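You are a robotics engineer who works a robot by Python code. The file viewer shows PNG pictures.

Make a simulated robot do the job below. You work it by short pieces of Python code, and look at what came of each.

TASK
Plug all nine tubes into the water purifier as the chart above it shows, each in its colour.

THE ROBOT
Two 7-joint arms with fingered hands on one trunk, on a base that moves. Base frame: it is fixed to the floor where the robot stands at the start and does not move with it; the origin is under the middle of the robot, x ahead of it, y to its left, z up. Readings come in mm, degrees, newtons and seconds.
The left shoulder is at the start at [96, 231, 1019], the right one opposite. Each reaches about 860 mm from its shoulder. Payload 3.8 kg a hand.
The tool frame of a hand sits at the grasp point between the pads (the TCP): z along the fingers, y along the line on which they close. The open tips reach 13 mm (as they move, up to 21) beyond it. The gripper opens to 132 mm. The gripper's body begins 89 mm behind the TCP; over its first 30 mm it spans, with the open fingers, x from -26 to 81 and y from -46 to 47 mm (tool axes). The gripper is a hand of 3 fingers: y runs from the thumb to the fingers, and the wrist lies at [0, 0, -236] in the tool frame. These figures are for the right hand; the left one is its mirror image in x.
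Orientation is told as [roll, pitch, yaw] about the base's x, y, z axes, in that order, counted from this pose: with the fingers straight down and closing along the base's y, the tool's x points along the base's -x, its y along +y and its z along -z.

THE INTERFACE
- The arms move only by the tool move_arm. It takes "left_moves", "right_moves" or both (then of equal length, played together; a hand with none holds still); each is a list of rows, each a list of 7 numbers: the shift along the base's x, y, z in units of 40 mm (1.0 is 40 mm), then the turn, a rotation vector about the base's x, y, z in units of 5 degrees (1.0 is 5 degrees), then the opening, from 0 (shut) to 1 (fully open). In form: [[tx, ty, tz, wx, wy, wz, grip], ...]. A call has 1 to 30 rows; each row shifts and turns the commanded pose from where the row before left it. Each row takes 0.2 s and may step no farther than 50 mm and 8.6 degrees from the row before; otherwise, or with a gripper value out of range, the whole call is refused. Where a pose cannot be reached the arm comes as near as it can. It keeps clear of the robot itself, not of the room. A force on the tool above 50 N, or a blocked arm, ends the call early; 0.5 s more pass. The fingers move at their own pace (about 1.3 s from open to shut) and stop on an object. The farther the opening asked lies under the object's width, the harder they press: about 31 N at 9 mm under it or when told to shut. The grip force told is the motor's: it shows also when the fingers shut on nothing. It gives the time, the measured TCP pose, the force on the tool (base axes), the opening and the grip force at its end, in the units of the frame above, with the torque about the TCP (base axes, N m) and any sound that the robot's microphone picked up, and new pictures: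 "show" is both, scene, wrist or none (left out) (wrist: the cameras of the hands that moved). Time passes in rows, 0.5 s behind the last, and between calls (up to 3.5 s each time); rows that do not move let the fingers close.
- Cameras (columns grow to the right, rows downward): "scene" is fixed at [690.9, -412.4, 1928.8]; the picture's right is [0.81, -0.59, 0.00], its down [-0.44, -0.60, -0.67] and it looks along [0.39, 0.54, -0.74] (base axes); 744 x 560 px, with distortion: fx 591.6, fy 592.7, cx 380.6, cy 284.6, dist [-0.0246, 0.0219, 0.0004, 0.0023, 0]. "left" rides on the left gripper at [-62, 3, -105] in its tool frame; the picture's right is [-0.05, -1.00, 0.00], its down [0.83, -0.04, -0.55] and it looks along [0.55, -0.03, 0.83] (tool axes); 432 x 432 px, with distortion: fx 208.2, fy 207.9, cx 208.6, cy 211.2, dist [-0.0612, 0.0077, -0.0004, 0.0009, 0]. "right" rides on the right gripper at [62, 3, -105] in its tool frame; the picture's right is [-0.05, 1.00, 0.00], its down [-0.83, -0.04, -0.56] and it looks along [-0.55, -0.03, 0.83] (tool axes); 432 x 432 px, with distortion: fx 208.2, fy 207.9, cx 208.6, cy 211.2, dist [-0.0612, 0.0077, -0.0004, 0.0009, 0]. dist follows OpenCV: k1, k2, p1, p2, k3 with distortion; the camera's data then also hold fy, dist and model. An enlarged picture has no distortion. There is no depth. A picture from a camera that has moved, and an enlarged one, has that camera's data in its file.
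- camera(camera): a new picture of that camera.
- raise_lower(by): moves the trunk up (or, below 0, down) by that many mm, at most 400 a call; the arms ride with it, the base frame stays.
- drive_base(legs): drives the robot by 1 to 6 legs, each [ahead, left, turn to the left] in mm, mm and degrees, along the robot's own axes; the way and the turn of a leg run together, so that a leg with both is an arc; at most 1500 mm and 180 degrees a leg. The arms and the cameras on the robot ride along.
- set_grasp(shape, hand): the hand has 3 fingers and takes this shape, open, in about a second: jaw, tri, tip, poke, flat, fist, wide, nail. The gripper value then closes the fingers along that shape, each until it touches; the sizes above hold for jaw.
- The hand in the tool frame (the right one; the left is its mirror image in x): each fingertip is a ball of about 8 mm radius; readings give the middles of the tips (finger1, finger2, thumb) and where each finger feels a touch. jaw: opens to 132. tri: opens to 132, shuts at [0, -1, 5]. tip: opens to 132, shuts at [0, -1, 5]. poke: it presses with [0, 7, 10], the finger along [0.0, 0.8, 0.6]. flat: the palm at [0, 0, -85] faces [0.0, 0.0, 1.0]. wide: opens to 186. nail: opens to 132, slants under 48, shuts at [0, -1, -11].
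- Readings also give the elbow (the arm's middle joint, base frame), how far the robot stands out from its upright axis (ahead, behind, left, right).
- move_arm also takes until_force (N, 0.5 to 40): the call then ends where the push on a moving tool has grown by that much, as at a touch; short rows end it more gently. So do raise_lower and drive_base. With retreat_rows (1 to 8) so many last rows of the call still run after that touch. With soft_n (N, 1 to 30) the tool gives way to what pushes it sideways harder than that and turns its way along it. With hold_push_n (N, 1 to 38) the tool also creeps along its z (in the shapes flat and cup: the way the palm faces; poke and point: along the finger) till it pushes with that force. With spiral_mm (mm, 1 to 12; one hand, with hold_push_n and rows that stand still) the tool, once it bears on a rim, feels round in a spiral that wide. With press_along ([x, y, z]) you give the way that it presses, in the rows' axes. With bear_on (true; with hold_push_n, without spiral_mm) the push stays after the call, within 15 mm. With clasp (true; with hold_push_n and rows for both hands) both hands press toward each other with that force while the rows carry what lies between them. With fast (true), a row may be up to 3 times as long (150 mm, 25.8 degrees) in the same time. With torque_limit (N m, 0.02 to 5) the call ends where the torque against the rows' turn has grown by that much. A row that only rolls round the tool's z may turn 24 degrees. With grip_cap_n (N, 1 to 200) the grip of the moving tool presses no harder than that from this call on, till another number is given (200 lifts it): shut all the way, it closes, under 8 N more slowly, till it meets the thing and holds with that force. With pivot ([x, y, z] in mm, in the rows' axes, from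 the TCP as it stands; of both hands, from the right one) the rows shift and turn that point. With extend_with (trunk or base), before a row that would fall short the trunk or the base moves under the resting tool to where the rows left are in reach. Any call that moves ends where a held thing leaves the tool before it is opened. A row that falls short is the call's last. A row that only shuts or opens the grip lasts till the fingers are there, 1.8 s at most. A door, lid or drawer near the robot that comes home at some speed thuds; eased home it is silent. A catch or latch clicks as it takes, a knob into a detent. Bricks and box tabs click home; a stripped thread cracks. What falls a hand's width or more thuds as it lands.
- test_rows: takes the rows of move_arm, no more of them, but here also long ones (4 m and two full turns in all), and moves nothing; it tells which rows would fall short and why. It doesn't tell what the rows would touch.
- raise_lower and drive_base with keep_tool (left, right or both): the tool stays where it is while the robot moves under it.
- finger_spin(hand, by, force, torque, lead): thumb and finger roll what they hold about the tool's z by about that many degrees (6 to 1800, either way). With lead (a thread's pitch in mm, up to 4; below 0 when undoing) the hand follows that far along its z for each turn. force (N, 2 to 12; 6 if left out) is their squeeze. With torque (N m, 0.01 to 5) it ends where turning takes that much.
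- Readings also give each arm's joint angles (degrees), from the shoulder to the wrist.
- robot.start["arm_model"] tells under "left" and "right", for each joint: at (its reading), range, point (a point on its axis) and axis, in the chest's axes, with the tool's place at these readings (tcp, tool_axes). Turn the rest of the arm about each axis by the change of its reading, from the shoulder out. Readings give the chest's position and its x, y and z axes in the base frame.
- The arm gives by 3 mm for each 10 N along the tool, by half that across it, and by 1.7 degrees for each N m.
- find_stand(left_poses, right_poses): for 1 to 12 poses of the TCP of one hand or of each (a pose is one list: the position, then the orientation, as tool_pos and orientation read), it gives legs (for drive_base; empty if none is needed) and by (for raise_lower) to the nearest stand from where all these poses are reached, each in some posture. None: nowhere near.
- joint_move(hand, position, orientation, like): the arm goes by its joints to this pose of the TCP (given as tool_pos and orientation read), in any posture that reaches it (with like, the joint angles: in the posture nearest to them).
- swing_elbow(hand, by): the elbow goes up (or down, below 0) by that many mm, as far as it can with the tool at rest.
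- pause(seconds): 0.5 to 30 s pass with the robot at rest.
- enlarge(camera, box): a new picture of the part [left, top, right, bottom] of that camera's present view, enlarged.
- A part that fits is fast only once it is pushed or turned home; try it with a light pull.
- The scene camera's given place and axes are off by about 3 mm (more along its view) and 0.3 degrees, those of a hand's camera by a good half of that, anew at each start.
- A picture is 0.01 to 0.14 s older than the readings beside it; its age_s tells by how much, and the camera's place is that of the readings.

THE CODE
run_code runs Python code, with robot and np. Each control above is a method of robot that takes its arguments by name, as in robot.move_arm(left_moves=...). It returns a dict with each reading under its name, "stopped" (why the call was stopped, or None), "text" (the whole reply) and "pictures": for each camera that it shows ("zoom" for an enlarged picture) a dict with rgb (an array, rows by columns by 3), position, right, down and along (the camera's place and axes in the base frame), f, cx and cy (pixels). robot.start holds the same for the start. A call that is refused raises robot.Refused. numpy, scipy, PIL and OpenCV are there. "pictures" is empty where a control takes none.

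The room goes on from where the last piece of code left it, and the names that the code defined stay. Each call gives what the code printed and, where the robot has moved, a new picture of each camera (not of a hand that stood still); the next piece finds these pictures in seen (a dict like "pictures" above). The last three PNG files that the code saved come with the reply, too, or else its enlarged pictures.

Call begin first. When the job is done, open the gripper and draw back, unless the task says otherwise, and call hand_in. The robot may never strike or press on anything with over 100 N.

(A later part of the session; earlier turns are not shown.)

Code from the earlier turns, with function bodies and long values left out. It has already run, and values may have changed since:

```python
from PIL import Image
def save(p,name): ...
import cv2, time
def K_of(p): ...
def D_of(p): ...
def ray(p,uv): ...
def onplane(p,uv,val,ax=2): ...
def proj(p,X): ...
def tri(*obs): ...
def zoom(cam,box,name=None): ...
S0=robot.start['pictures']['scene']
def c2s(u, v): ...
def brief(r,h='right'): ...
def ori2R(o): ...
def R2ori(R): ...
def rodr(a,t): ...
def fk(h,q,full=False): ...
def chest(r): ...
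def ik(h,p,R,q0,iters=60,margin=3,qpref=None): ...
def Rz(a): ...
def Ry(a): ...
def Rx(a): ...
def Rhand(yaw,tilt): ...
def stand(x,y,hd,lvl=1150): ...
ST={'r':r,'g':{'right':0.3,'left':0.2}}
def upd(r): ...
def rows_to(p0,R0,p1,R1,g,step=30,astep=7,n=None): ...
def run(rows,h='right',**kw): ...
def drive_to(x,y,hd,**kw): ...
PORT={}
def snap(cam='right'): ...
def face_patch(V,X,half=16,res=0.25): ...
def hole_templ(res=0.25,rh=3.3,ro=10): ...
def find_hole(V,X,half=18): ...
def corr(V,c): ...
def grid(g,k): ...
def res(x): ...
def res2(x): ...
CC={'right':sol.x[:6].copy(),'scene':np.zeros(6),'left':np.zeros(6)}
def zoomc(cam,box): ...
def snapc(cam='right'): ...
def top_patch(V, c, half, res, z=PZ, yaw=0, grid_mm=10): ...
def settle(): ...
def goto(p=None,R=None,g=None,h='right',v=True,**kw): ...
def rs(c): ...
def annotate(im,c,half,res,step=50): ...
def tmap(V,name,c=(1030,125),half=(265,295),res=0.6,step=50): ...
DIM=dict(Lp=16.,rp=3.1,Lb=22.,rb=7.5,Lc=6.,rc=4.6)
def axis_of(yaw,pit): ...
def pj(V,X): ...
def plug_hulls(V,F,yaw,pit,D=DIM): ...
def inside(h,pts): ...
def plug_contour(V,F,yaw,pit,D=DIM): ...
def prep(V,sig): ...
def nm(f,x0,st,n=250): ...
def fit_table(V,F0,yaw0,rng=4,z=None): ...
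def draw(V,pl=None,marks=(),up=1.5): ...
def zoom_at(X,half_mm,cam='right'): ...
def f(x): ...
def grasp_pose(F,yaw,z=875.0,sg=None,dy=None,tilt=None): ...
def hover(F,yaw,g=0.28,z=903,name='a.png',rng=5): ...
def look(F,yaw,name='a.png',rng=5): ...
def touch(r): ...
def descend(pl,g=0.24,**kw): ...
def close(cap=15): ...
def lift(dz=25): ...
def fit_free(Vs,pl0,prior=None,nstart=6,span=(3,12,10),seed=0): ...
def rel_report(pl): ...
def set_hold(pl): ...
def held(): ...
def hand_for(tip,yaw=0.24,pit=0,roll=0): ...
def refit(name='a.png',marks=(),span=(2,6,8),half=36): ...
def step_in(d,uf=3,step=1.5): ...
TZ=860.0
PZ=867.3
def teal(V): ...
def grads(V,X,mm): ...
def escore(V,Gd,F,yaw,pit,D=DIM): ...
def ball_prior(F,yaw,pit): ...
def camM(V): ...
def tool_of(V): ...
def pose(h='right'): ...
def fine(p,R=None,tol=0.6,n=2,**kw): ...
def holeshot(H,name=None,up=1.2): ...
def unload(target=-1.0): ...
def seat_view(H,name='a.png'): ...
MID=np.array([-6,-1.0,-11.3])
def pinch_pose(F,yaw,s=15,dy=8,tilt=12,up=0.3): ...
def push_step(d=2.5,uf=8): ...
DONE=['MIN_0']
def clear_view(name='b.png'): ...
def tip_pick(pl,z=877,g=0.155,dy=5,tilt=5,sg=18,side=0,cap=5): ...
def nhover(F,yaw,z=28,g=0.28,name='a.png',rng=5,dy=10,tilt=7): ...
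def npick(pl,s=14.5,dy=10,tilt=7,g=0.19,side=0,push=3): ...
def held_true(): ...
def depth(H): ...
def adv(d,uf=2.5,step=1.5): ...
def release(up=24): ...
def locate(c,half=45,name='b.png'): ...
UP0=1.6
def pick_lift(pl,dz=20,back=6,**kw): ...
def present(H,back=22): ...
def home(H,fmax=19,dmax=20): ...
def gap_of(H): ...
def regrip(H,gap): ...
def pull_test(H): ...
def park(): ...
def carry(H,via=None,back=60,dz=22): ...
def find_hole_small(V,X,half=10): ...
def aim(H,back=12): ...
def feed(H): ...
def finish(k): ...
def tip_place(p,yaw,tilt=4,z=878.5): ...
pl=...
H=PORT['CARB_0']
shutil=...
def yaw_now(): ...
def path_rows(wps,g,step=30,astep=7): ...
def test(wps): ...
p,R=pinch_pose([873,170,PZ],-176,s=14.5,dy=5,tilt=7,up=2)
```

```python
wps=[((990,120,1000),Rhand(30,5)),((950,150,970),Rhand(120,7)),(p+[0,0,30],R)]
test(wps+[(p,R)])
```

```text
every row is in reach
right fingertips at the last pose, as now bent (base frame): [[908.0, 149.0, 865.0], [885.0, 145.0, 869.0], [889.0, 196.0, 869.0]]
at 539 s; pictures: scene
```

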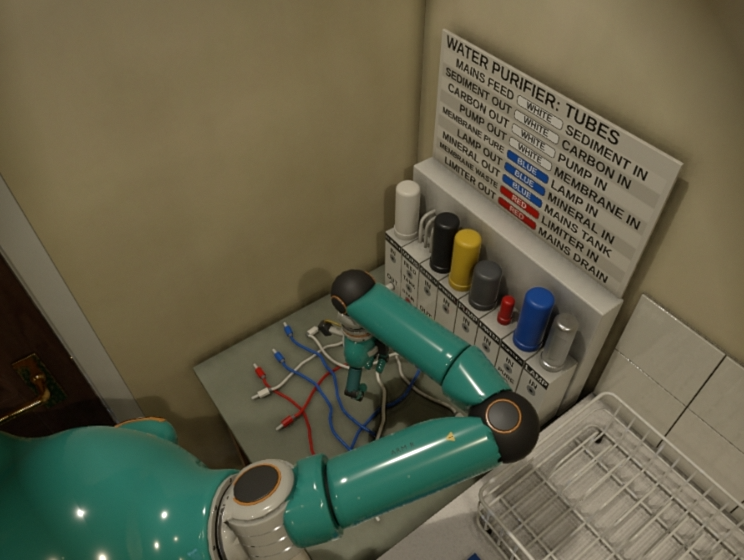

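```python
def try_stand(st,items,seed=[88,85,-70,110,100,-80,0]):
    c,CR=stand(*st);out=[]
    for pp,yaw,tl in items:
        q=np.array(seed,float);q[6]=np.clip(-yaw+st[2]-55,-165,165)
        q,e=ik('right',CR.T@(np.array(pp)-c),CR.T@Rhand(yaw,tl),q);out.append('e%.0f q4 %.0f q7 %.0f'%(e,q[3],q[6]))
    print(st,out)
items=[((892,171,860),-171,7),((880,260,860),-175,7),((915,15,860),-45,7),((1236,15,890),8,10),((1236,-105,890),8,10),((1236,75,980),8,10)]
for st in [(542,46,44),(540,20,20),(520,20,15),(540,20,5),(500,20,20),(540,0,10)]:try_stand(st,items)
```

```text
(542, 46, 44) ['e41 q4 120 q7 169', 'e17 q4 110 q7 169', 'e44 q4 141 q7 67', 'e0 q4 96 q7 -33', 'e0 q4 98 q7 -49', 'e0 q4 91 q7 -31']
(540, 20, 20) ['e0 q4 101 q7 169', 'e0 q4 82 q7 169', 'e0 q4 130 q7 70', 'e0 q4 64 q7 -43', 'e0 q4 75 q7 -49', 'e0 q4 54 q7 -44']
(520, 20, 15) ['e0 q4 93 q7 168', 'e0 q4 72 q7 166', 'e0 q4 122 q7 63', 'e0 q4 45 q7 -54', 'e0 q4 60 q7 -57', 'e0 q4 24 q7 -60']
(540, 20, 5) ['e7 q4 84 q7 169', 'e0 q4 63 q7 169', 'e0 q4 117 q7 59', 'e0 q4 24 q7 -64', 'e0 q4 50 q7 -62', 'e22 q4 5 q7 -70']
(500, 20, 20) ['e0 q4 95 q7 167', 'e0 q4 75 q7 167', 'e0 q4 124 q7 62', 'e0 q4 46 q7 -54', 'e0 q4 60 q7 -58', 'e0 q4 28 q7 -60']
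(540, 0, 10) ['e0 q4 86 q7 169', 'e0 q4 63 q7 166', 'e0 q4 118 q7 63', 'e0 q4 38 q7 -55', 'e0 q4 58 q7 -55', 'e7 q4 5 q7 -68']
at 539 s; pictures: none, as the robot has not moved
```

```python
goto([1000,120,1020],Rhand(-80,5),v=False)
drive_to(525,20,20,keep_tool='right');settle();brief(ST['r'])
p,R=pinch_pose([873,170,PZ],-176,s=14.5,dy=10,tilt=7,up=2)
wps=[((950,150,960),Rhand(-130,7)),(p+[0,0,30],R)]
test(wps+[(p,R)])
```

```text
None [525.7, 19.4, 19.7] [556.0, 280.0, 308.0, 381.0] [482.8, 289.1, 311.3]
t 545.5 stop None | right [999.7, 119.7, 1020.7] [0.4, -4.9, -80.1] F [-0.3, -0.1, -0.4] w 32.0 0.1 q [105.7, 42.7, -66.9, 91.2, 96.1, -102.6, 81.7] el [976.0, -157.2, 1211.6]
every row is in reach
right fingertips at the last pose, as now bent (base frame): [[910.0, 151.0, 865.0], [887.0, 145.0, 869.0], [887.0, 196.0, 868.0]]
at 546 s; pictures: scene, right, left
```

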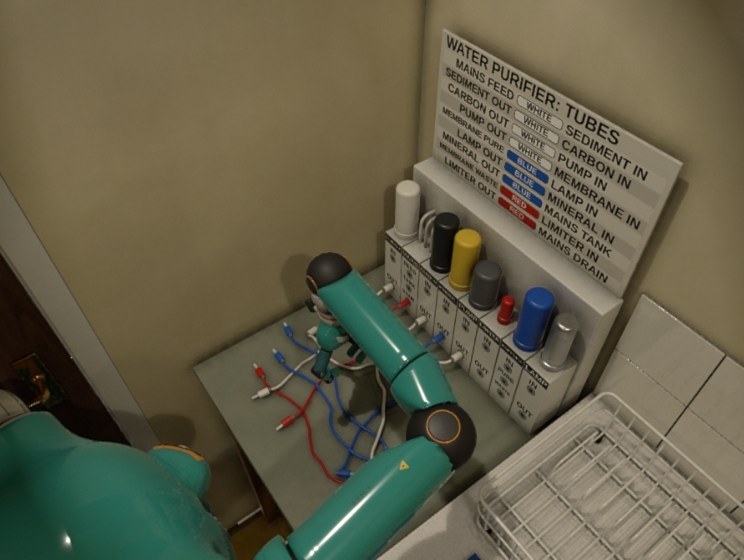

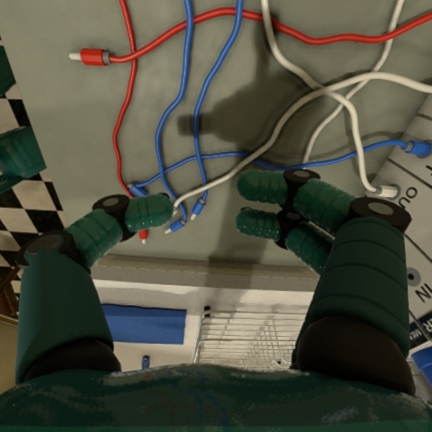

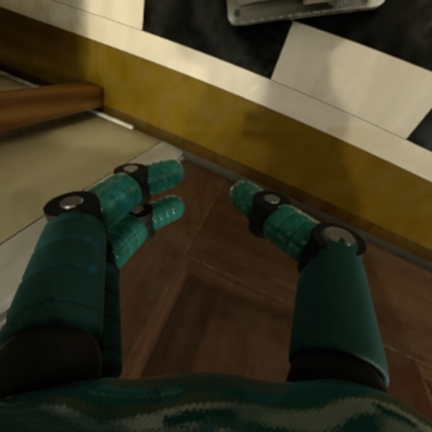

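```python
goto(*wps[0],v=False)
pl=nhover([873,170],-176,g=0.25,dy=8)
pl=pick_lift(pl,dy=8,dz=25)
```

```text
t 550.4 stop None | right [891.4, 170.7, 881.5] [0.4, -7.0, -168.1] F [0.6, -0.1, 0.3] w 32.0 0.1 q [127.3, 29.5, -114.6, 97.9, 122.7, -53.6, 172.3] el [932.2, -66.6, 1290.4]
plug [870.89 170.67 867.3 ] -178.3 score 0.281
plug [870.36 169.12 867.3 ] -177.9 score 0.292
down z 860.0 (want 857.4) [0.03, 0.16, 0.81] ['right_touch: [[16.4, 16.8, -2.8], -, -]']
w 6.0 21.9 [[11.8, 8.5, -9.6], [-12.5, 11.7, -11.0], [0.7, -14.1, -11.8]] ['right_touch: [[9.9, 1.8, -12.2], [-11.8, 5.6, -9.4], [-0.1, -9.2, -12.8]]']
held [876.84 168.56 890.04] yaw -175.9 pitch -23.9 score 0.280 tip [861.99 167.5  883.42] moved [ 1.92 -1.53 -0.19]
   rear s 29.0 left 6.5 up -10.9  r 12.7
   front s 9.2 left 12.1 up 2.5  r 12.4
   thumb s 17.7 left -15.6 up -2.0  r 15.7
at 562 s; pictures: scene, right, a.png, b.png
```

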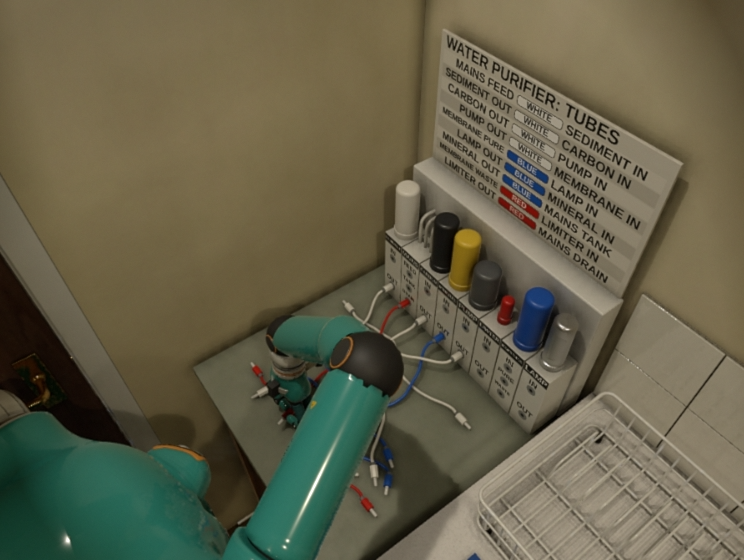

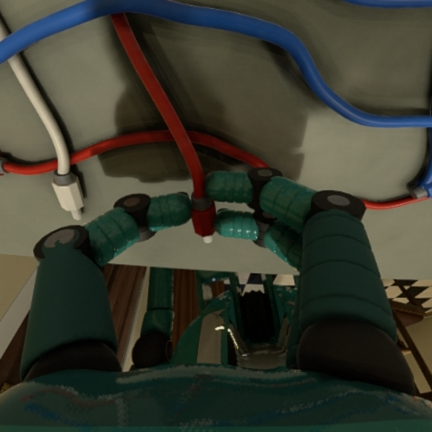

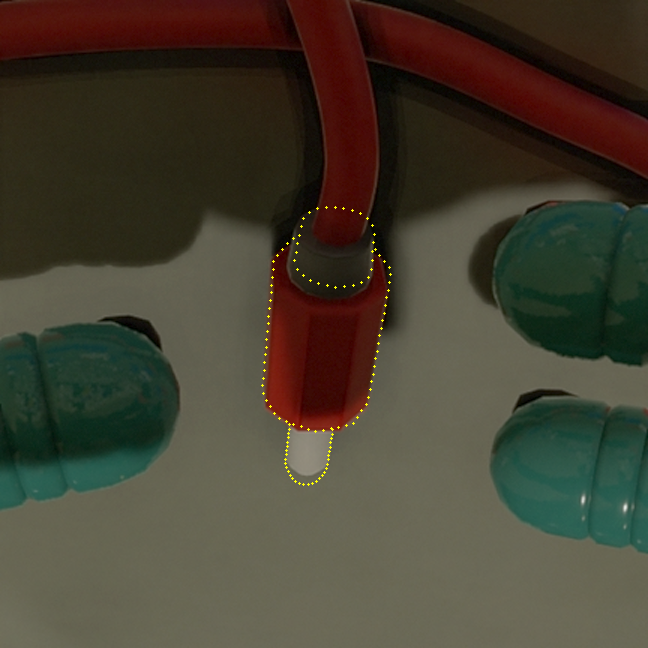

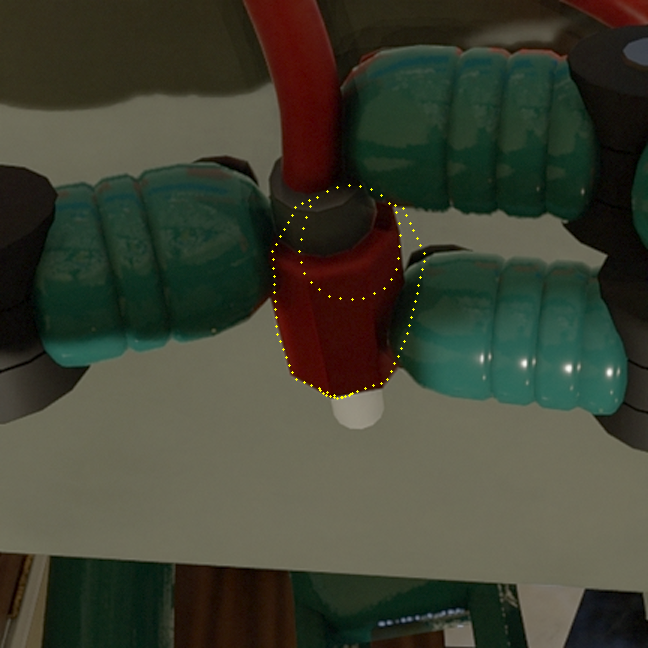

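```python
def escore(V,Gd,F,yaw,pit,D=DIM):
    p,n=plug_contour(V,F,yaw,pit,D);p=p.astype(np.float32)
    gx,gy,w=[cv2.remap(g,p[None,:,0],p[None,:,1],cv2.INTER_LINEAR)[0] for g in Gd]
    gn=np.linalg.norm(gx*n[:,:1]+gy*n[:,1:],axis=1);gt=np.linalg.norm(-gx*n[:,1:]+gy*n[:,:1],axis=1)
    v=w*(np.sqrt(gn+0.003)-0.5*np.sqrt(gt+0.003))+(1-w)*0.15
    return (v.sum()+0.15*(125-len(v)))/125
def ball_prior(F,yaw,pit):
    p,R=pose();a=axis_of(yaw,pit);e1=np.array([-a[1],a[0],0]);e1/=np.linalg.norm(e1);e2=np.cross(a,e1)
    t=np.array(ST['r']['right_fingertips']);m=p+R@(t[1]+t[2])/2
    return 0.004*((m-F)@e2-UP0)**2+0.004*((m-F)@e1+0.2)**2
def refit(name='b.png',marks=(),span=(2,6,8),half=36):
    g=held();Z=zoom_at(g[0]-4*axis_of(*g[1:]),half)
    p0,R0=pose();pc,Rc=tool_of(Z);Z=dict(Z);dR=R0@Rc.T  # put the picture's camera where pose() has the hand
    Z['position']=p0+dR@(Z['position']-pc)
    for k in('right','down','along'):Z[k]=dR@Z[k]
    pl,s,c=fit_free([Z],g,prior=ball_prior,span=span,nstart=10)
    print('held',pl[0],'yaw %.1f pitch %.1f score %.3f'%(pl[1],pl[2],s),'rel yaw %.1f'%((pl[1]-R2ori(R0)[2]+180)%360-180),'moved',pl[0]-g[0]);rel_report(pl)
    set_hold(pl);ST['Z']=Z
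    if name:Image.fromarray(draw(Z,pl,marks,up=1.2)).save(name)
    return pl
def fresh_hold():
    p,R=pose();o=R2ori(R);y=o[2]-1;pit=-o[1]-7-6;F=p+R@MID+13*axis_of(y,pit)+[0,0,-1.5];set_hold((F,y,pit));return refit('b.png',span=(3,11,13))
def pick_lift(pl,dz=20,back=6,**kw):
    pl=npick(pl,**kw)
    if pl is None:return None
    goto(pose()[0]+[0,0,dz]-back*axis_of(pl[1],0),step=6,v=False);return fresh_hold()
pl=fresh_hold()
```

```text
held [876.64 167.98 891.1 ] yaw -167.0 pitch -9.7 score 0.273 rel yaw 3.1 moved [ 0.14 -0.65 -1.61]
   rear s 29.5 left 10.7 up -4.3  r 11.5
   front s 6.5 left 12.6 up 4.0  r 13.2
   thumb s 20.0 left -13.3 up 1.0  r 13.3
at 562 s; pictures: b.png
```

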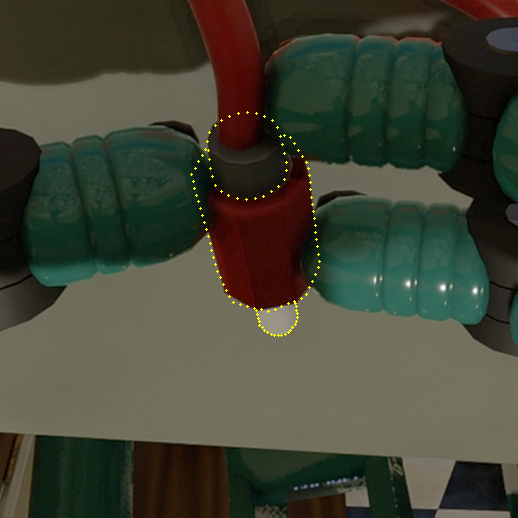

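```python
def wpath(wps,uf=4,step=15,astep=6):
    rows=path_rows([(p_,Rhand(y_,t_)) for p_,y_,t_ in wps],ST['g']['right'],step,astep)
    r=run(rows,until_force=uf);s=r['stopped'];r=settle();r['stopped']=s;brief(r);print(r['right_mean force']);return s
s=wpath([((950,135,925),-125,8),((1040,70,935),-75,10),((1110,20,940),-35,12)])
clear_view();
```

```text
t 573.8 stop None | right [1109.7, 21.1, 938.9] [0.1, -12.2, -35.0] F [0.2, 0.0, 0.9] w 5.1 15.5 q [119.9, 54.2, -109.1, 91.3, 100.0, -70.8, 22.0] el [957.8, -206.6, 1279.1]
[0.04, 0.45, -0.32]
at 574 s; pictures: scene, right, b.png
```

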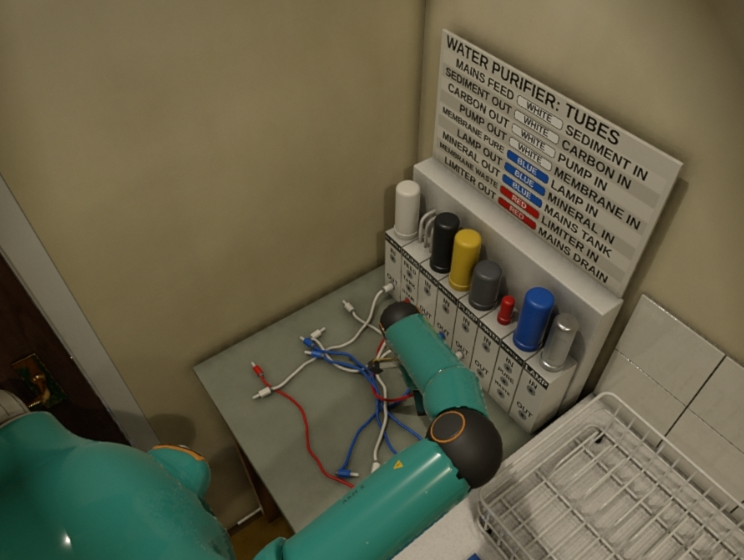

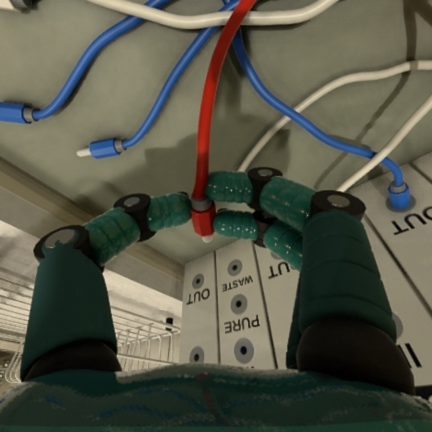

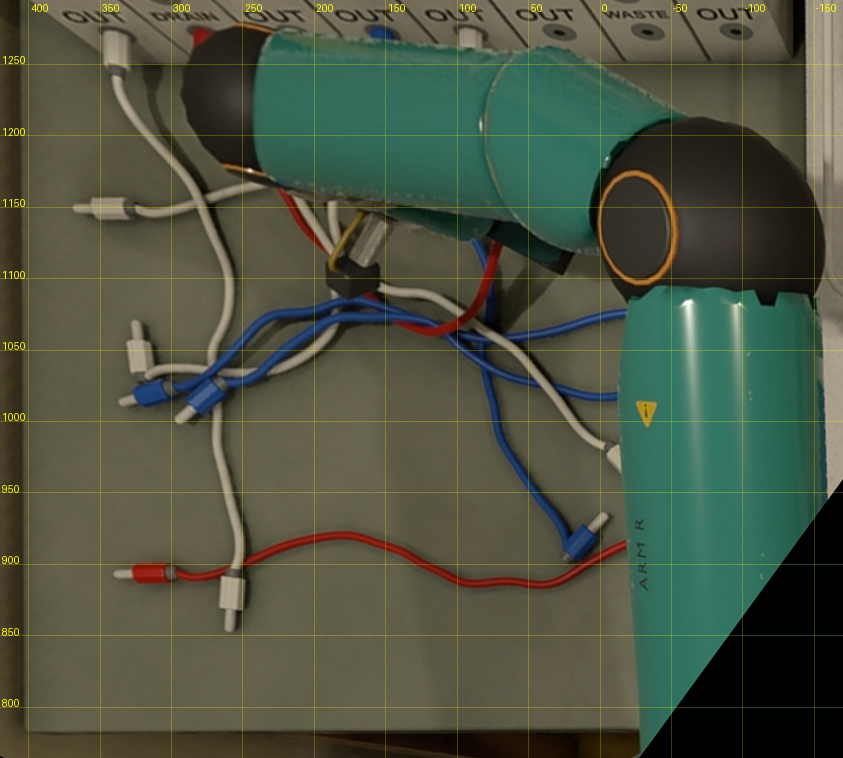

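```python
def plug_in(k):
    global H
    H=PORT[k];present(H);aim(H);feed(H)
    if depth(H)>6.5:
        shutil.copy('a.png','c.png');ok=finish(k)
        if ok:
            import os;os.remove('c.png');park()
H=PORT['LIM_0']
p,R,x=hand_for(H-[45,0,-20]);s=wpath([(p,x[0],x[1])])
if not s:plug_in('LIM_0')
```

```text
t 580.6 stop None | right [1177.0, 15.8, 910.1] [0.2, -16.9, -3.0] F [-0.8, 0.4, 0.6] w 5.1 15.7 q [113.2, 55.2, -108.1, 84.6, 92.3, -60.6, -13.9] el [965.0, -218.7, 1249.1]
[-0.36, 0.82, -0.32]
t 582.8 stop None | right [1199.0, 14.9, 890.6] [-0.3, -16.6, -2.5] F [0.1, 0.2, 0.4] w 5.2 15.4 q [109.7, 52.3, -107.3, 76.8, 93.4, -59.6, -19.4] el [973.0, -208.2, 1230.9]
held [1216.14   13.73  901.38] yaw -1.2 pitch -1.0 score 0.231 rel yaw 1.3 moved [ 0.11 -0.3  -0.01]
   rear s 29.9 left 10.1 up -5.0  r 11.2
   front s 8.0 left 12.5 up 3.4  r 12.9
   thumb s 20.0 left -12.7 up 0.7  r 12.7
hand [1212.94   16.31  891.7 ] yaw,tilt [-1.13 17.64] hole seen off [0.  0.5 1.5] 0.77 rest [-1.86  0.1   0.24]
 free [8 0 0] depth -3.8 F [-0.47, 0.25, -0.22] Tz -0.01 w 5.2 []
 free [6 0 0] depth 3.0 F [-1.12, 0.28, -0.15] Tz -0.01 w 5.2 []
 free [3 0 0] depth 4.8 F [-2.67, 0.18, 0.61] Tz -0.04 w 5.6 []
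 free [3 0 0] depth 7.8 F [-3.28, -0.71, -0.3] Tz -0.03 w 5.3 []
 free [2.5 0.  0. ] depth 10.4 F [-3.83, -0.18, -0.32] Tz -0.07 w 5.5 []
 free [2.5 0.  0. ] depth 10.4 F [-8.11, -1.14, -0.21] Tz -0.07 w 5.5 []
 free [2.5 0.  0. ] depth 12.4 F [-10.18, -1.79, 0.95] Tz -0.04 w 5.3 []
 free [2.5 0.  0. ] depth 12.2 F [-12.73, -1.6, 1.35] Tz -0.06 w 5.3 []
 free [2.5 0.  0. ] depth 17.0 F [-10.96, -1.57, -0.45] Tz -0.05 w 5.2 ['heard: snap']
 free [2 0 0] depth 17.6 F [-13.92, -1.67, 0.38] Tz 0.04 w 5.2 []
unloaded [0.71, 1.52, 0.58]
 stop [-3  0  0] depth 16.0 F [1.59, 1.05, 0.37] Tz -0.01 w 4.8 []
gap 0.8 (score 0.18, ring 0.60)
DONE ['MIN_0', 'SED_0', 'MAINS_0', 'PUMP_0', 'CARB_0', 'LIM_0']
t 618.8 stop None | right [1100.7, -189.9, 1106.8] [0.2, -0.3, 0.1] F [-0.3, -0.6, 0.1] w 37.3 0.2 q [130.8, 89.1, -103.2, 90.7, 113.5, -94.5, -45.0] el [875.2, -382.8, 1305.4]
at 619 s; pictures: scene, right, a.png, b.png
```

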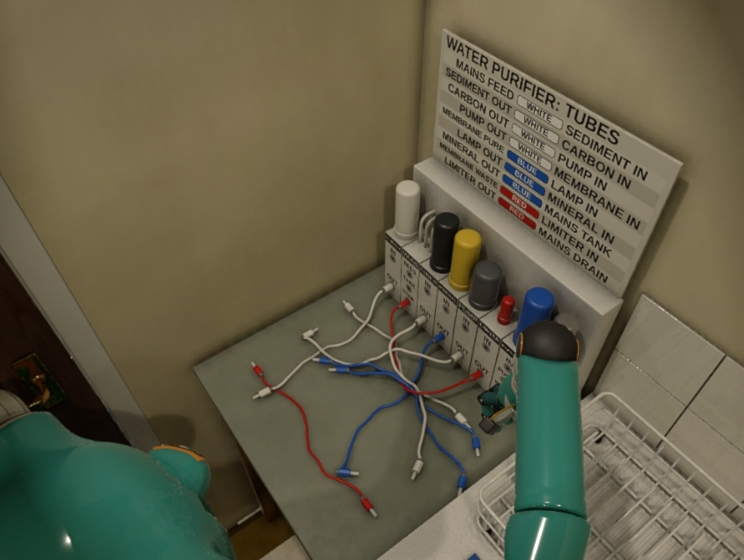

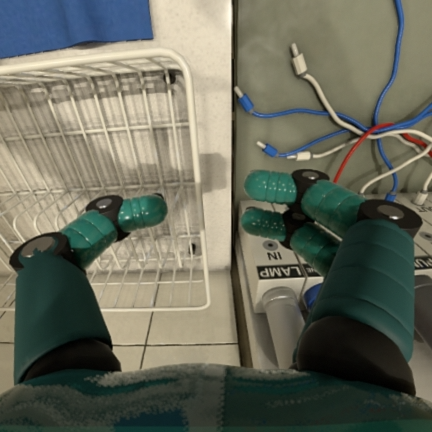

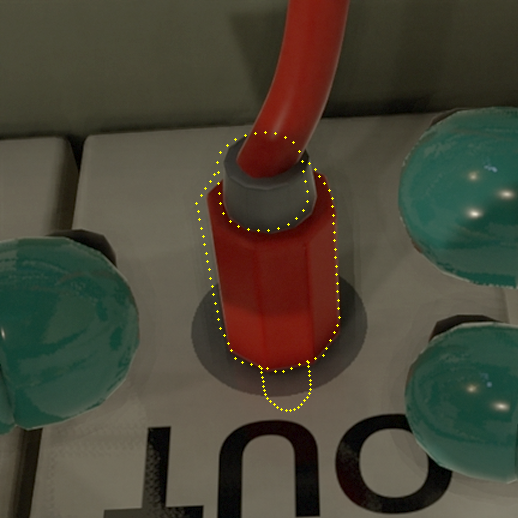

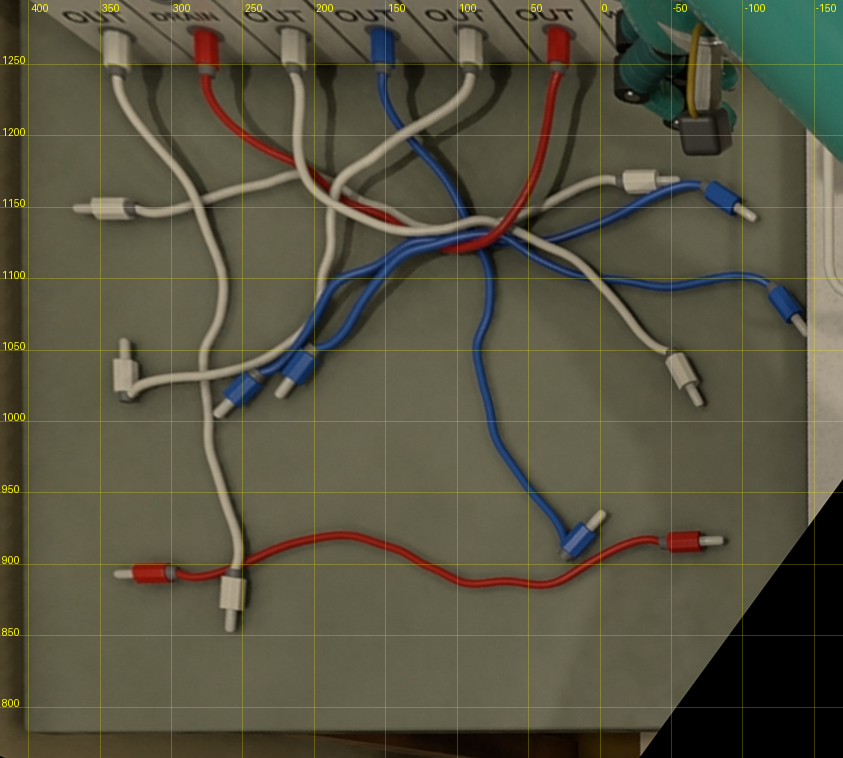

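```python
goto([1060,-60,1050],Rhand(-70,5),g=0.25,step=40,v=False)
goto([1045,-50,960],Rhand(-140,7),v=False)
pl=nhover([1025,-62],-152,g=0.25,dy=8,rng=6)
pl=pick_lift(pl,dy=8,dz=30)
```

```text
t 626.7 stop None | right [1041.2, -52.5, 883.6] [0.3, -7.2, -143.9] F [-0.1, -0.3, -1.0] w 31.8 0.0 q [120.2, 63.1, -121.4, 101.1, 113.1, -61.5, 121.3] el [950.2, -258.1, 1280.8]
plug [1022.6  -62.8  867.3] -151.8 score 0.303
plug [1021.96  -64.73  867.3 ] -152.0 score 0.296
down z 859.7 (want 857.4) [0.01, -0.47, 2.18] ['right_touch: [[16.7, 15.3, -2.7], -, -]']
w 7.6 22.3 [[11.7, 9.8, -11.6], [-12.0, 10.0, -11.1], [-0.2, -13.4, -13.4]] ['right_touch: [[8.9, 6.6, -11.0], [-9.0, 4.7, -10.3], [-1.7, -7.2, -12.0]]']
held [1027.61  -59.17  898.13] yaw -155.9 pitch 2.0 score 0.226 rel yaw -11.8 moved [-1.54  2.63  1.47]
   rear s 32.5 left 7.6 up 0.4  r 7.6
   front s 9.4 left 12.6 up 2.3  r 12.8
   thumb s 16.6 left -13.4 up 1.9  r 13.6
at 637 s; pictures: scene, right, a.png, b.png
```

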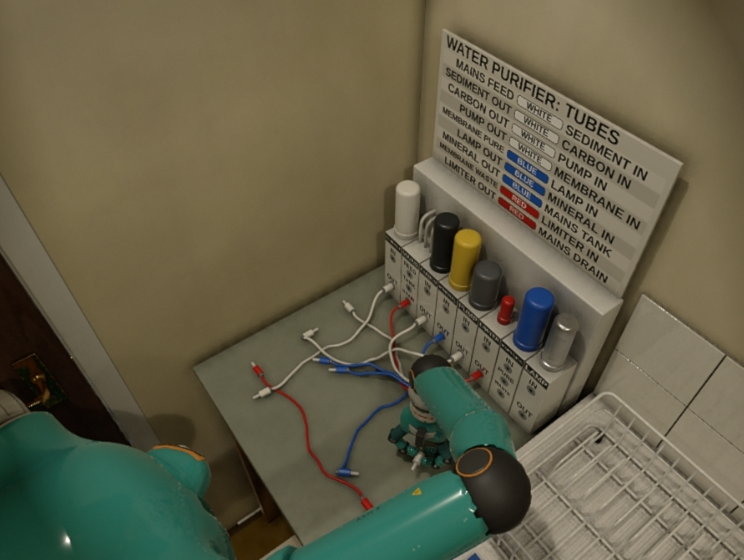

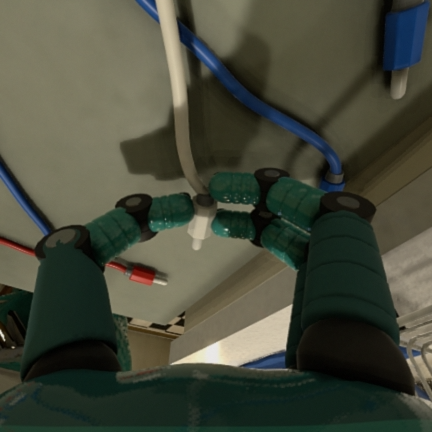

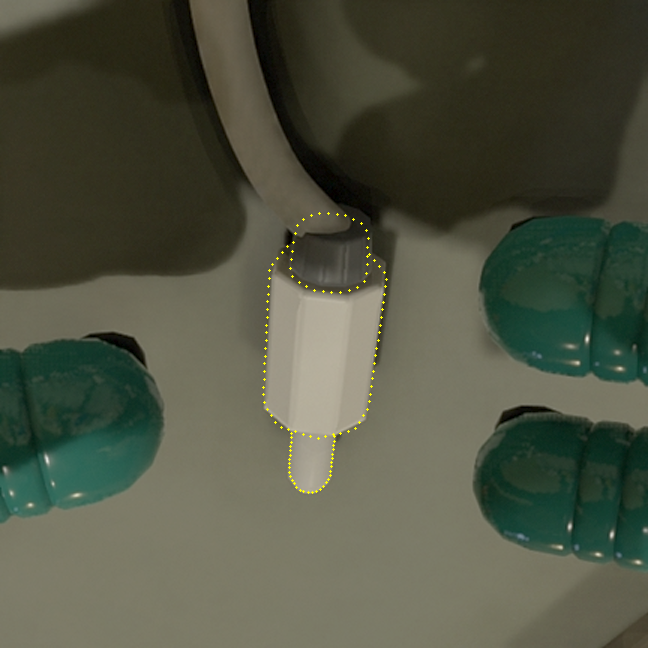

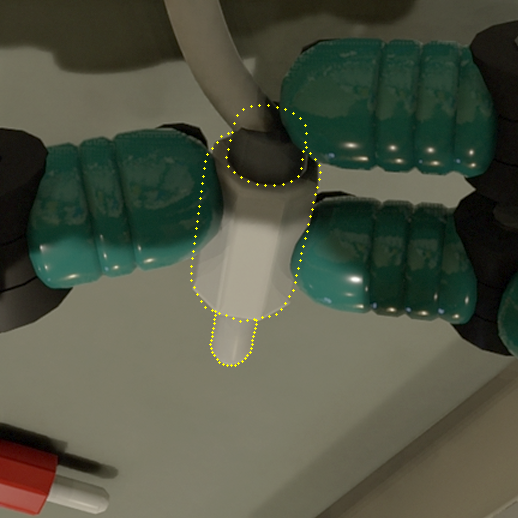

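```python
H=PORT['PUMP_2']
p,R,x=hand_for(H-[45,0,0]);print(x)
s=wpath([((1085,-30,940),-95,7),((1135,25,975),-35,7),(p,x[0],x[1])])
if not s:plug_in('PUMP_2')
```

```text
[12.05  4.91]
t 646.5 stop None | right [1174.2, 76.0, 980.8] [-0.1, -5.1, 12.4] F [0.8, -0.3, -0.3] w 6.9 15.5 q [113.9, 45.3, -96.1, 61.8, 107.5, -78.8, -44.8] el [971.0, -160.4, 1246.5]
[-0.11, 0.13, -0.21]
t 647.9 stop None | right [1197.3, 73.9, 979.9] [-0.1, -5.1, 12.0] F [-1.1, -0.4, -0.4] w 6.9 15.5 q [112.6, 41.8, -95.1, 52.1, 107.8, -80.6, -50.4] el [970.1, -142.3, 1233.2]
held [1216.67   74.9   990.18] yaw 0.5 pitch -0.4 score 0.198 rel yaw -11.5 moved [ 0.17  0.2  -0.28]
   rear s 32.7 left 7.6 up 0.3  r 7.6
   front s 9.5 left 12.5 up 2.3  r 12.7
   thumb s 16.9 left -13.5 up 2.3  r 13.7
hand [1207.4    75.18  980.54] yaw,tilt [11.68  5.35] hole seen off [ 0.    0.5  -0.75] 0.87 rest [ 0.    0.58 -0.09]
 free [8 0 0] depth -5.9 F [-0.19, -0.63, -0.3] Tz 0.01 w 6.9 []
 free [6 0 0] depth 0.7 F [-0.69, -0.6, -0.7] Tz 0.01 w 6.9 []
 free [ 0.  -0.4 -0.5] depth 1.0 F [-0.63, -0.57, -0.66] Tz 0.01 w 6.9 []
 free [3 0 0] depth 4.8 F [-1.44, -0.05, 0.11] Tz -0.02 w 6.9 []
 free [3 0 0] depth 6.2 F [-3.93, -0.02, 0.3] Tz -0.04 w 6.0 []
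 free [3 0 0] depth 9.9 F [-4.17, -0.72, 0.7] Tz 0.01 w 6.0 []
 free [2.5 0.  0. ] depth 11.0 F [-8.14, -2.08, 0.6] Tz -0.05 w 5.9 []
 free [2.5 0.  0. ] depth 13.2 F [-12.1, -2.6, 0.98] Tz -0.01 w 6.0 []
 free [2.5 0.  0. ] depth 14.9 F [-10.29, -2.72, 1.18] Tz -0.03 w 6.0 []
 free [2.5 0.  0. ] depth 16.1 F [-12.0, -1.7, 0.83] Tz -0.02 w 6.0 ['heard: snap']
 stop [2 0 0] depth 15.9 F [-8.81, -2.64, 0.88] Tz -0.03 w 5.9 []
unloaded [-0.09, -0.66, 2.4]
 stop [-3  0  0] depth 15.9 F [1.29, 0.19, 1.49] Tz 0.01 w 5.5 []
gap 0.6 (score 0.17, ring 0.26)
DONE ['MIN_0', 'SED_0', 'MAINS_0', 'PUMP_0', 'CARB_0', 'LIM_0', 'PUMP_2']
t 675.8 stop None | right [1097.8, -189.9, 1110.2] [0.0, -0.2, 0.1] F [0.3, 1.7, 1.3] w 37.2 0.0 q [121.8, 89.7, -90.8, 91.5, 110.9, -98.2, -43.1] el [876.1, -384.9, 1292.3]
at 676 s; pictures: scene, right, a.png, b.png
```

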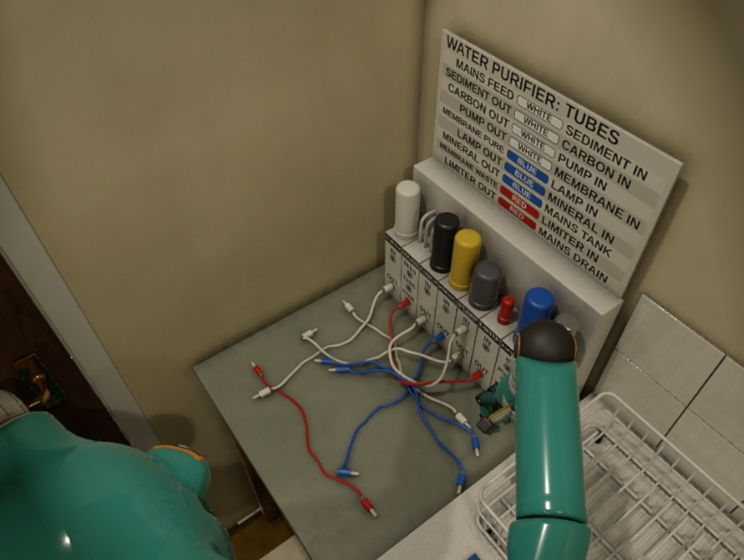

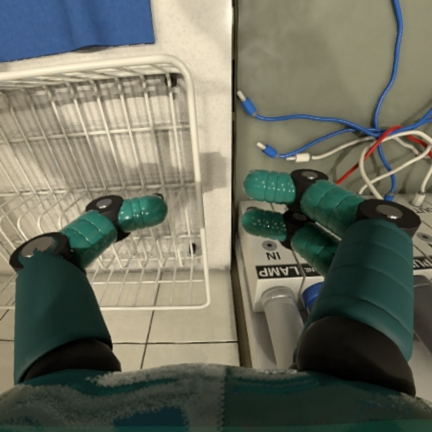

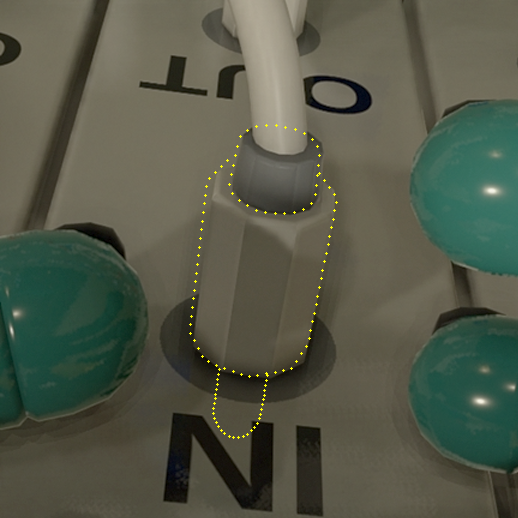

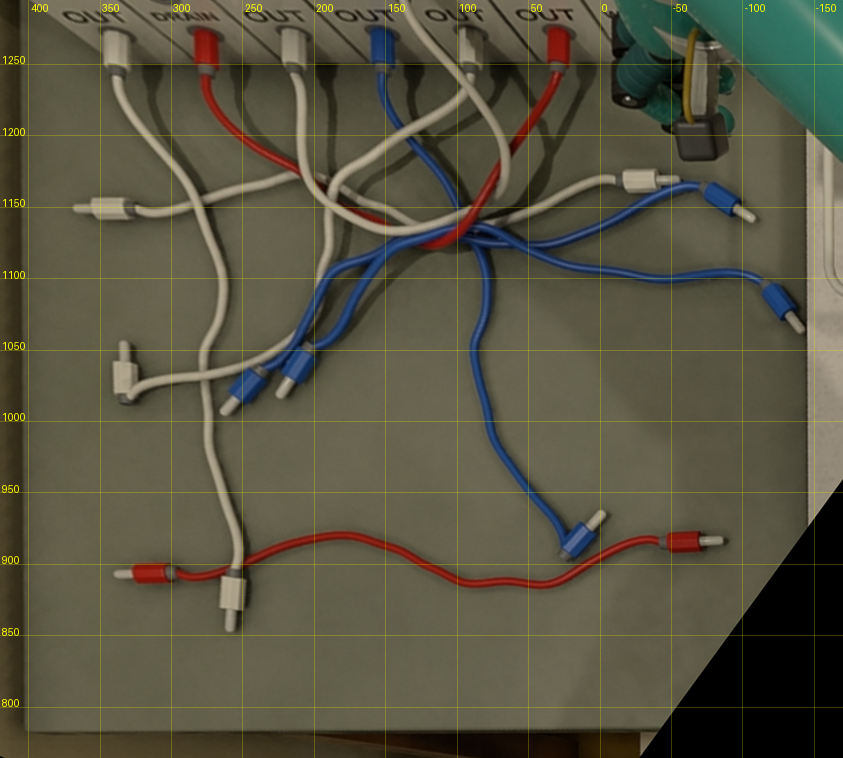

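```python
_=zoom('scene',[365,345,445,415],'a.png');_=zoom('scene',[295,320,395,395],'b.png')
Z=zoom('right',[225,70,432,200]);save(Z,'c.png')
```

```text
at 676 s; pictures: a.png, b.png, c.png
```

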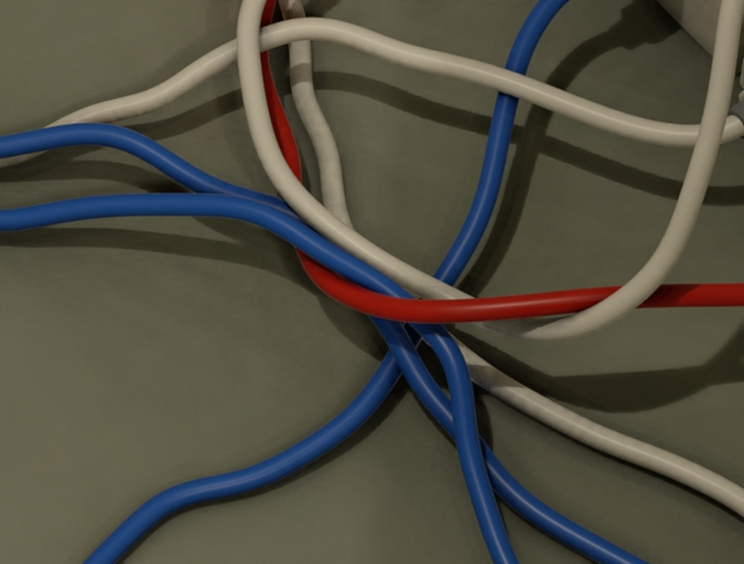

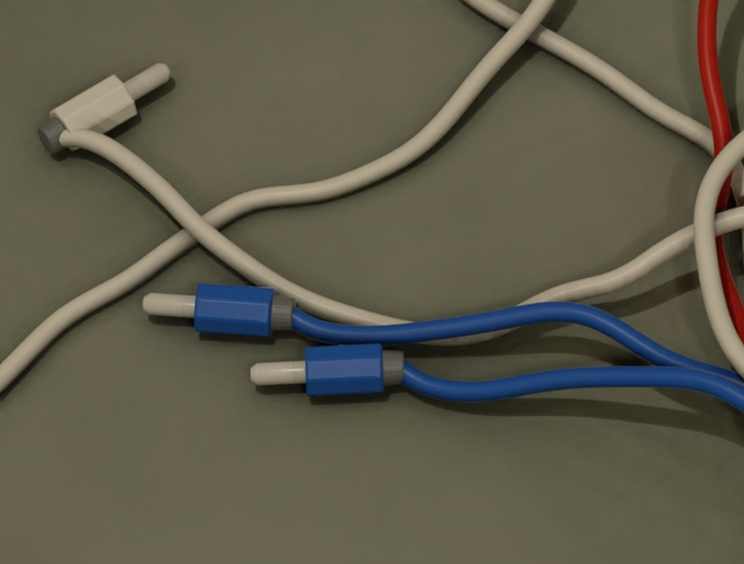

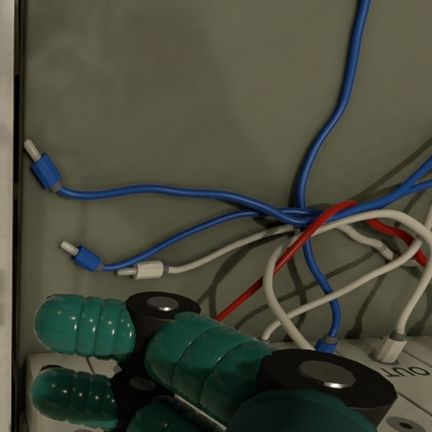

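```python
Vw=snapc();S0c=corr(S0,CC['scene'])
Z=zoomc('right',[150,20,290,340]);save(Z,'a.png')
def edge_yz(obs):
    A=[];b=[]
    for V_,u in obs:
        o,d=ray(V_,u);n=np.array([d[2],-d[1]]);n/=np.linalg.norm(n);A.append(n);b.append(n@o[1:])
    return np.linalg.lstsq(np.array(A),np.array(b),rcond=None)[0]
print('counter edge',edge_yz([(Vw,(231,100)),(Vw,(231,250)),(S0c,(400,543)),(S0c,(531,436))]))
print('table edge y',onplane(Vw,(237,60),TZ),onplane(Vw,(236,180),TZ))
print('rack rim',edge_yz([(Vw,(191,130)),(Vw,(203,250)),(S0c,(540,440)),(S0c,(500,476))]))
Image.fromarray(S0['rgb'][380:560,440:640]).resize((800,720),Image.BICUBIC).save('b.png')
```

```text
counter edge [-156.82  921.37]
table edge y [1022.56 -144.38  860.  ] [1210.19 -141.81  860.  ]
rack rim [-200.37 1043.66]
at 676 s; pictures: a.png, b.png
```

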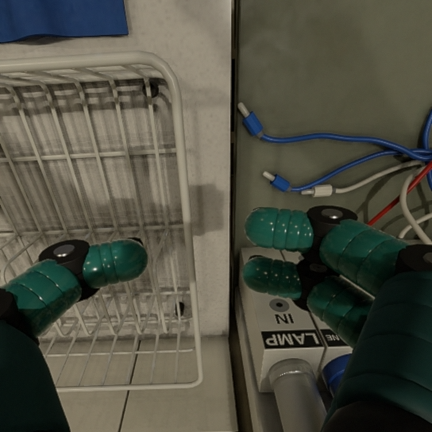

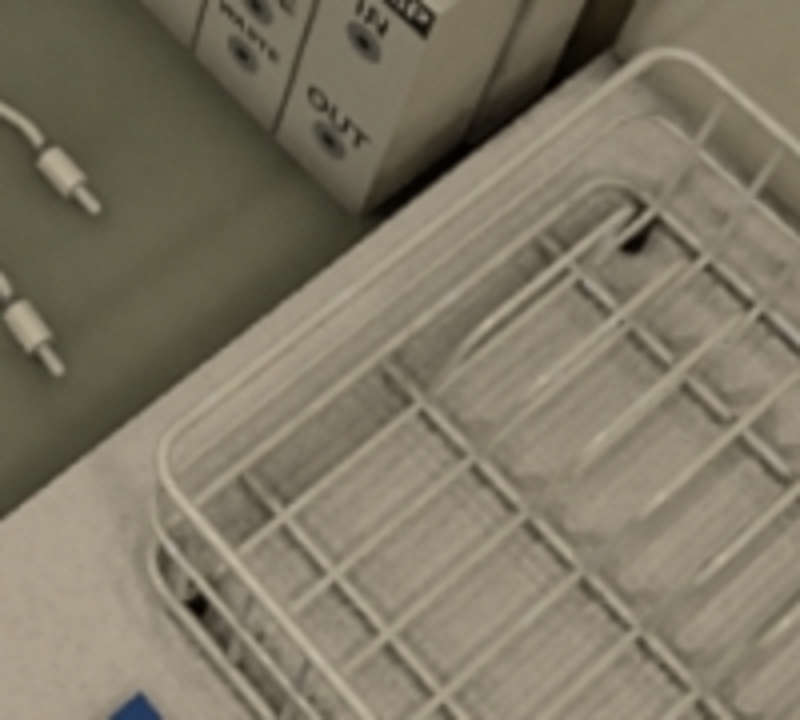

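```python
ROLL=0
_hand_for=hand_for
def hand_for(tip,yaw=0.24,pit=0,roll=None): return _hand_for(tip,yaw,pit,ROLL if roll is None else roll)
def ball_prior(F,yaw,pit):
    p,R=pose();a=axis_of(yaw,pit);e1=R[:,1]-a*(a@R[:,1]);e1/=np.linalg.norm(e1);e2=np.cross(a,e1)
    t=np.array(ST['r']['right_fingertips']);m=p+R@(t[1]+t[2])/2
    return 0.004*((m-F)@e2-UP0)**2+0.004*((m-F)@e1+0.2)**2
def regrip(H,gap):
    R=Rx(ROLL)@Rhand(8.24,12);p=H-[max(gap,0)+15,0,0]-R@MID
    goto(p+R@[0,0,-15],R,g=0.17,v=False);goto(p,R,step=4,v=False);fine(p,R,tol=1,n=1)
    run([[0,0,0,0,0,0,0]]*5,grip_cap_n=6);run([[0,0,0,0,0,0,0]]*3,grip_cap_n=25);r=settle();set_hold((H-[gap,0,0],0.24,0));print('regrip w',r['right_gripper_width'],r['right_mean force'])
def release(up=24):
    run([[0,0,0,0,0,0,0.17]]*2);settle();p,R=pose();goto(p+R@[0,0,-up]+[-3,0,0],step=6,v=False)
def park():
    p,R=pose()
    goto([min(p[0]-25,1190),max(p[1],-80),max(p[2]+20,1000)],v=False)
    goto([1150,min(max(p[1],-80),50),1090],Rhand(0,5),step=40,v=False)
    goto([1100,-190,1115],Rhand(0,0),g=0.3,step=40,v=False)
    return clear_view()
goto([1130,-70,1090],Rhand(-50,5),g=0.23,step=30,v=False)
goto([1160,-70,960],Rhand(-114,7),v=False)
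pl=nhover([1151,-93],-122,g=0.23,dy=8,rng=6)
```

```text
t 682.7 stop None | right [1161.2, -75.0, 883.7] [-0.1, -7.2, -114.2] F [-0.7, -0.5, 0.1] w 29.7 0.0 q [107.1, 58.3, -106.6, 71.7, 109.5, -74.6, 74.0] el [969.2, -244.8, 1220.9]
plug [1147.49  -97.05  867.3 ] -123.6 score 0.309
at 683 s; pictures: scene, right, a.png
```

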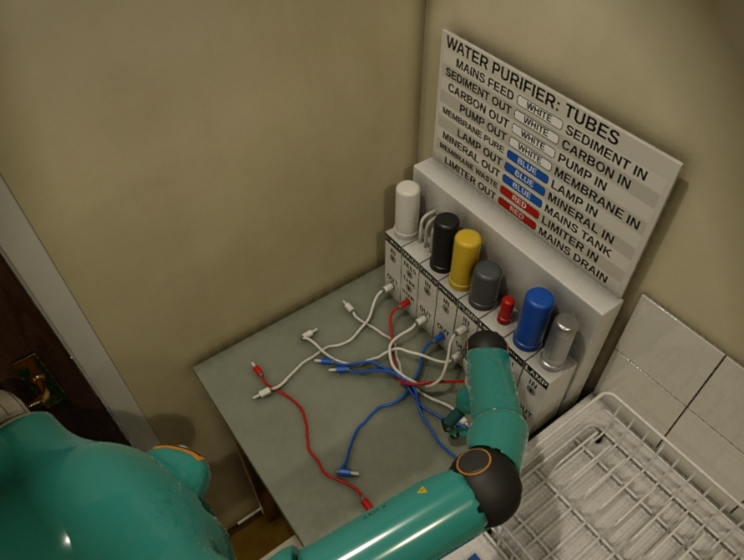

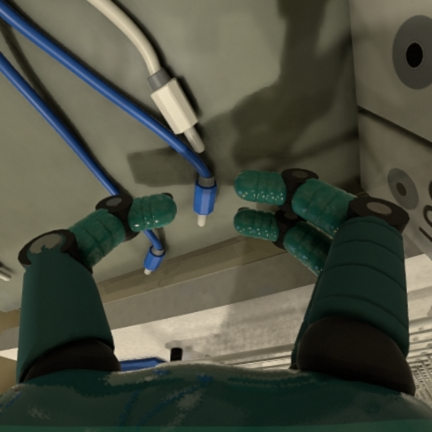

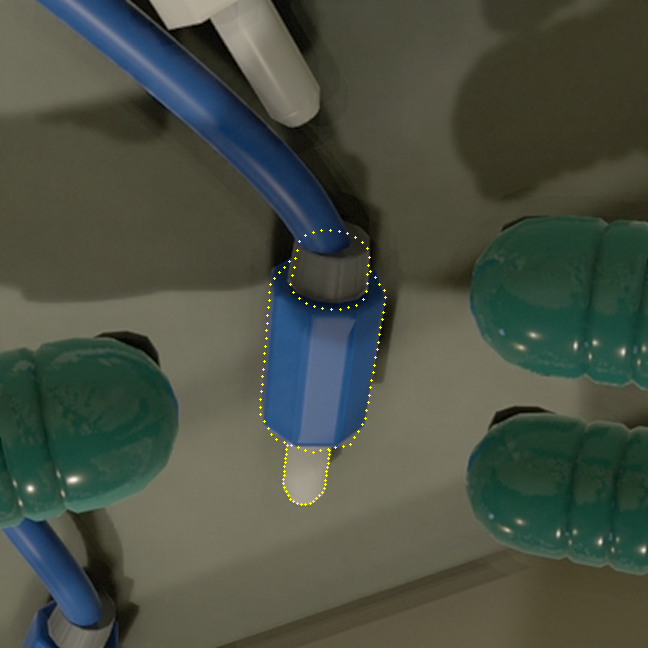

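```python
pl=pick_lift(pl,dy=8,dz=30)
H=PORT['LAMP_0'];ROLL=-22
p,R,x=hand_for(H-[40,0,-15]);print(p,x)
s=wpath([((1160,-75,915),-55,8),((1165,-75,915),x[0],x[1])])
r=goto(p,R,step=8,astep=3,until_force=3)
if not r['stopped']:
    p,R,x=hand_for(H-[22,0,0]);r=goto(p,R,step=4,astep=3,until_force=3);refit('a.png',span=(1.5,4,5))
```

```text
plug [1145.81  -97.42  867.3 ] -124.0 score 0.299
down z 859.6 (want 857.4) [-0.1, 0.05, 0.54] ['right_touch: [[16.0, 16.4, -2.9], -, -]']
w 7.0 21.6 [[11.7, 10.3, -11.3], [-11.9, 11.5, -10.2], [-0.2, -12.9, -12.3]] ['right_touch: [[8.8, 4.7, -10.8], [-10.3, 6.0, -8.9], [-1.2, -7.5, -10.4]]']
held [1156.33  -91.82  898.6 ] yaw -122.7 pitch 1.0 score 0.273 rel yaw -6.8 moved [-0.44  1.22  0.79]
   rear s 30.8 left 8.9 up 0.5  r 8.9
   front s 7.6 left 12.8 up 1.8  r 13.0
   thumb s 16.5 left -12.8 up 2.7  r 13.1
[1181.72 -108.7   907.51] [7.04 5.94]
t 698.8 stop None | right [1163.4, -74.1, 913.3] [0.0, -5.8, 6.6] F [0.2, 0.5, 0.5] w 6.6 22.0 q [104.1, 68.1, -96.6, 84.8, 99.6, -69.5, -40.1] el [952.4, -295.1, 1227.0]
[-0.02, 0.26, -0.07]
t 701.5 stop None | right [1181.0, -107.7, 908.3] [-21.8, -3.1, 9.2] F [0.1, 0.3, 0.4] w 6.5 22.1 q [107.7, 56.9, -104.8, 74.8, 92.5, -82.8, -40.0] el [968.6, -233.9, 1226.0]
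t 703.8 stop None | right [1198.0, -109.7, 890.6] [-21.8, -3.1, 9.2] F [-0.7, -0.6, 0.2] w 6.3 21.8 q [105.2, 54.1, -104.4, 68.3, 92.2, -81.5, -43.4] el [974.3, -220.0, 1209.7]
held [1215.4  -104.14  901.67] yaw 1.4 pitch 0.3 score 0.231 rel yaw -7.9 moved [-1.28  0.27  0.89]
   rear s 29.5 left 8.4 up -3.6  r 9.2
   front s 6.2 left 12.4 up -4.0  r 13.0
   thumb s 15.3 left -11.0 up 6.5  r 12.7
at 704 s; pictures: scene, right, b.png, a.png
```

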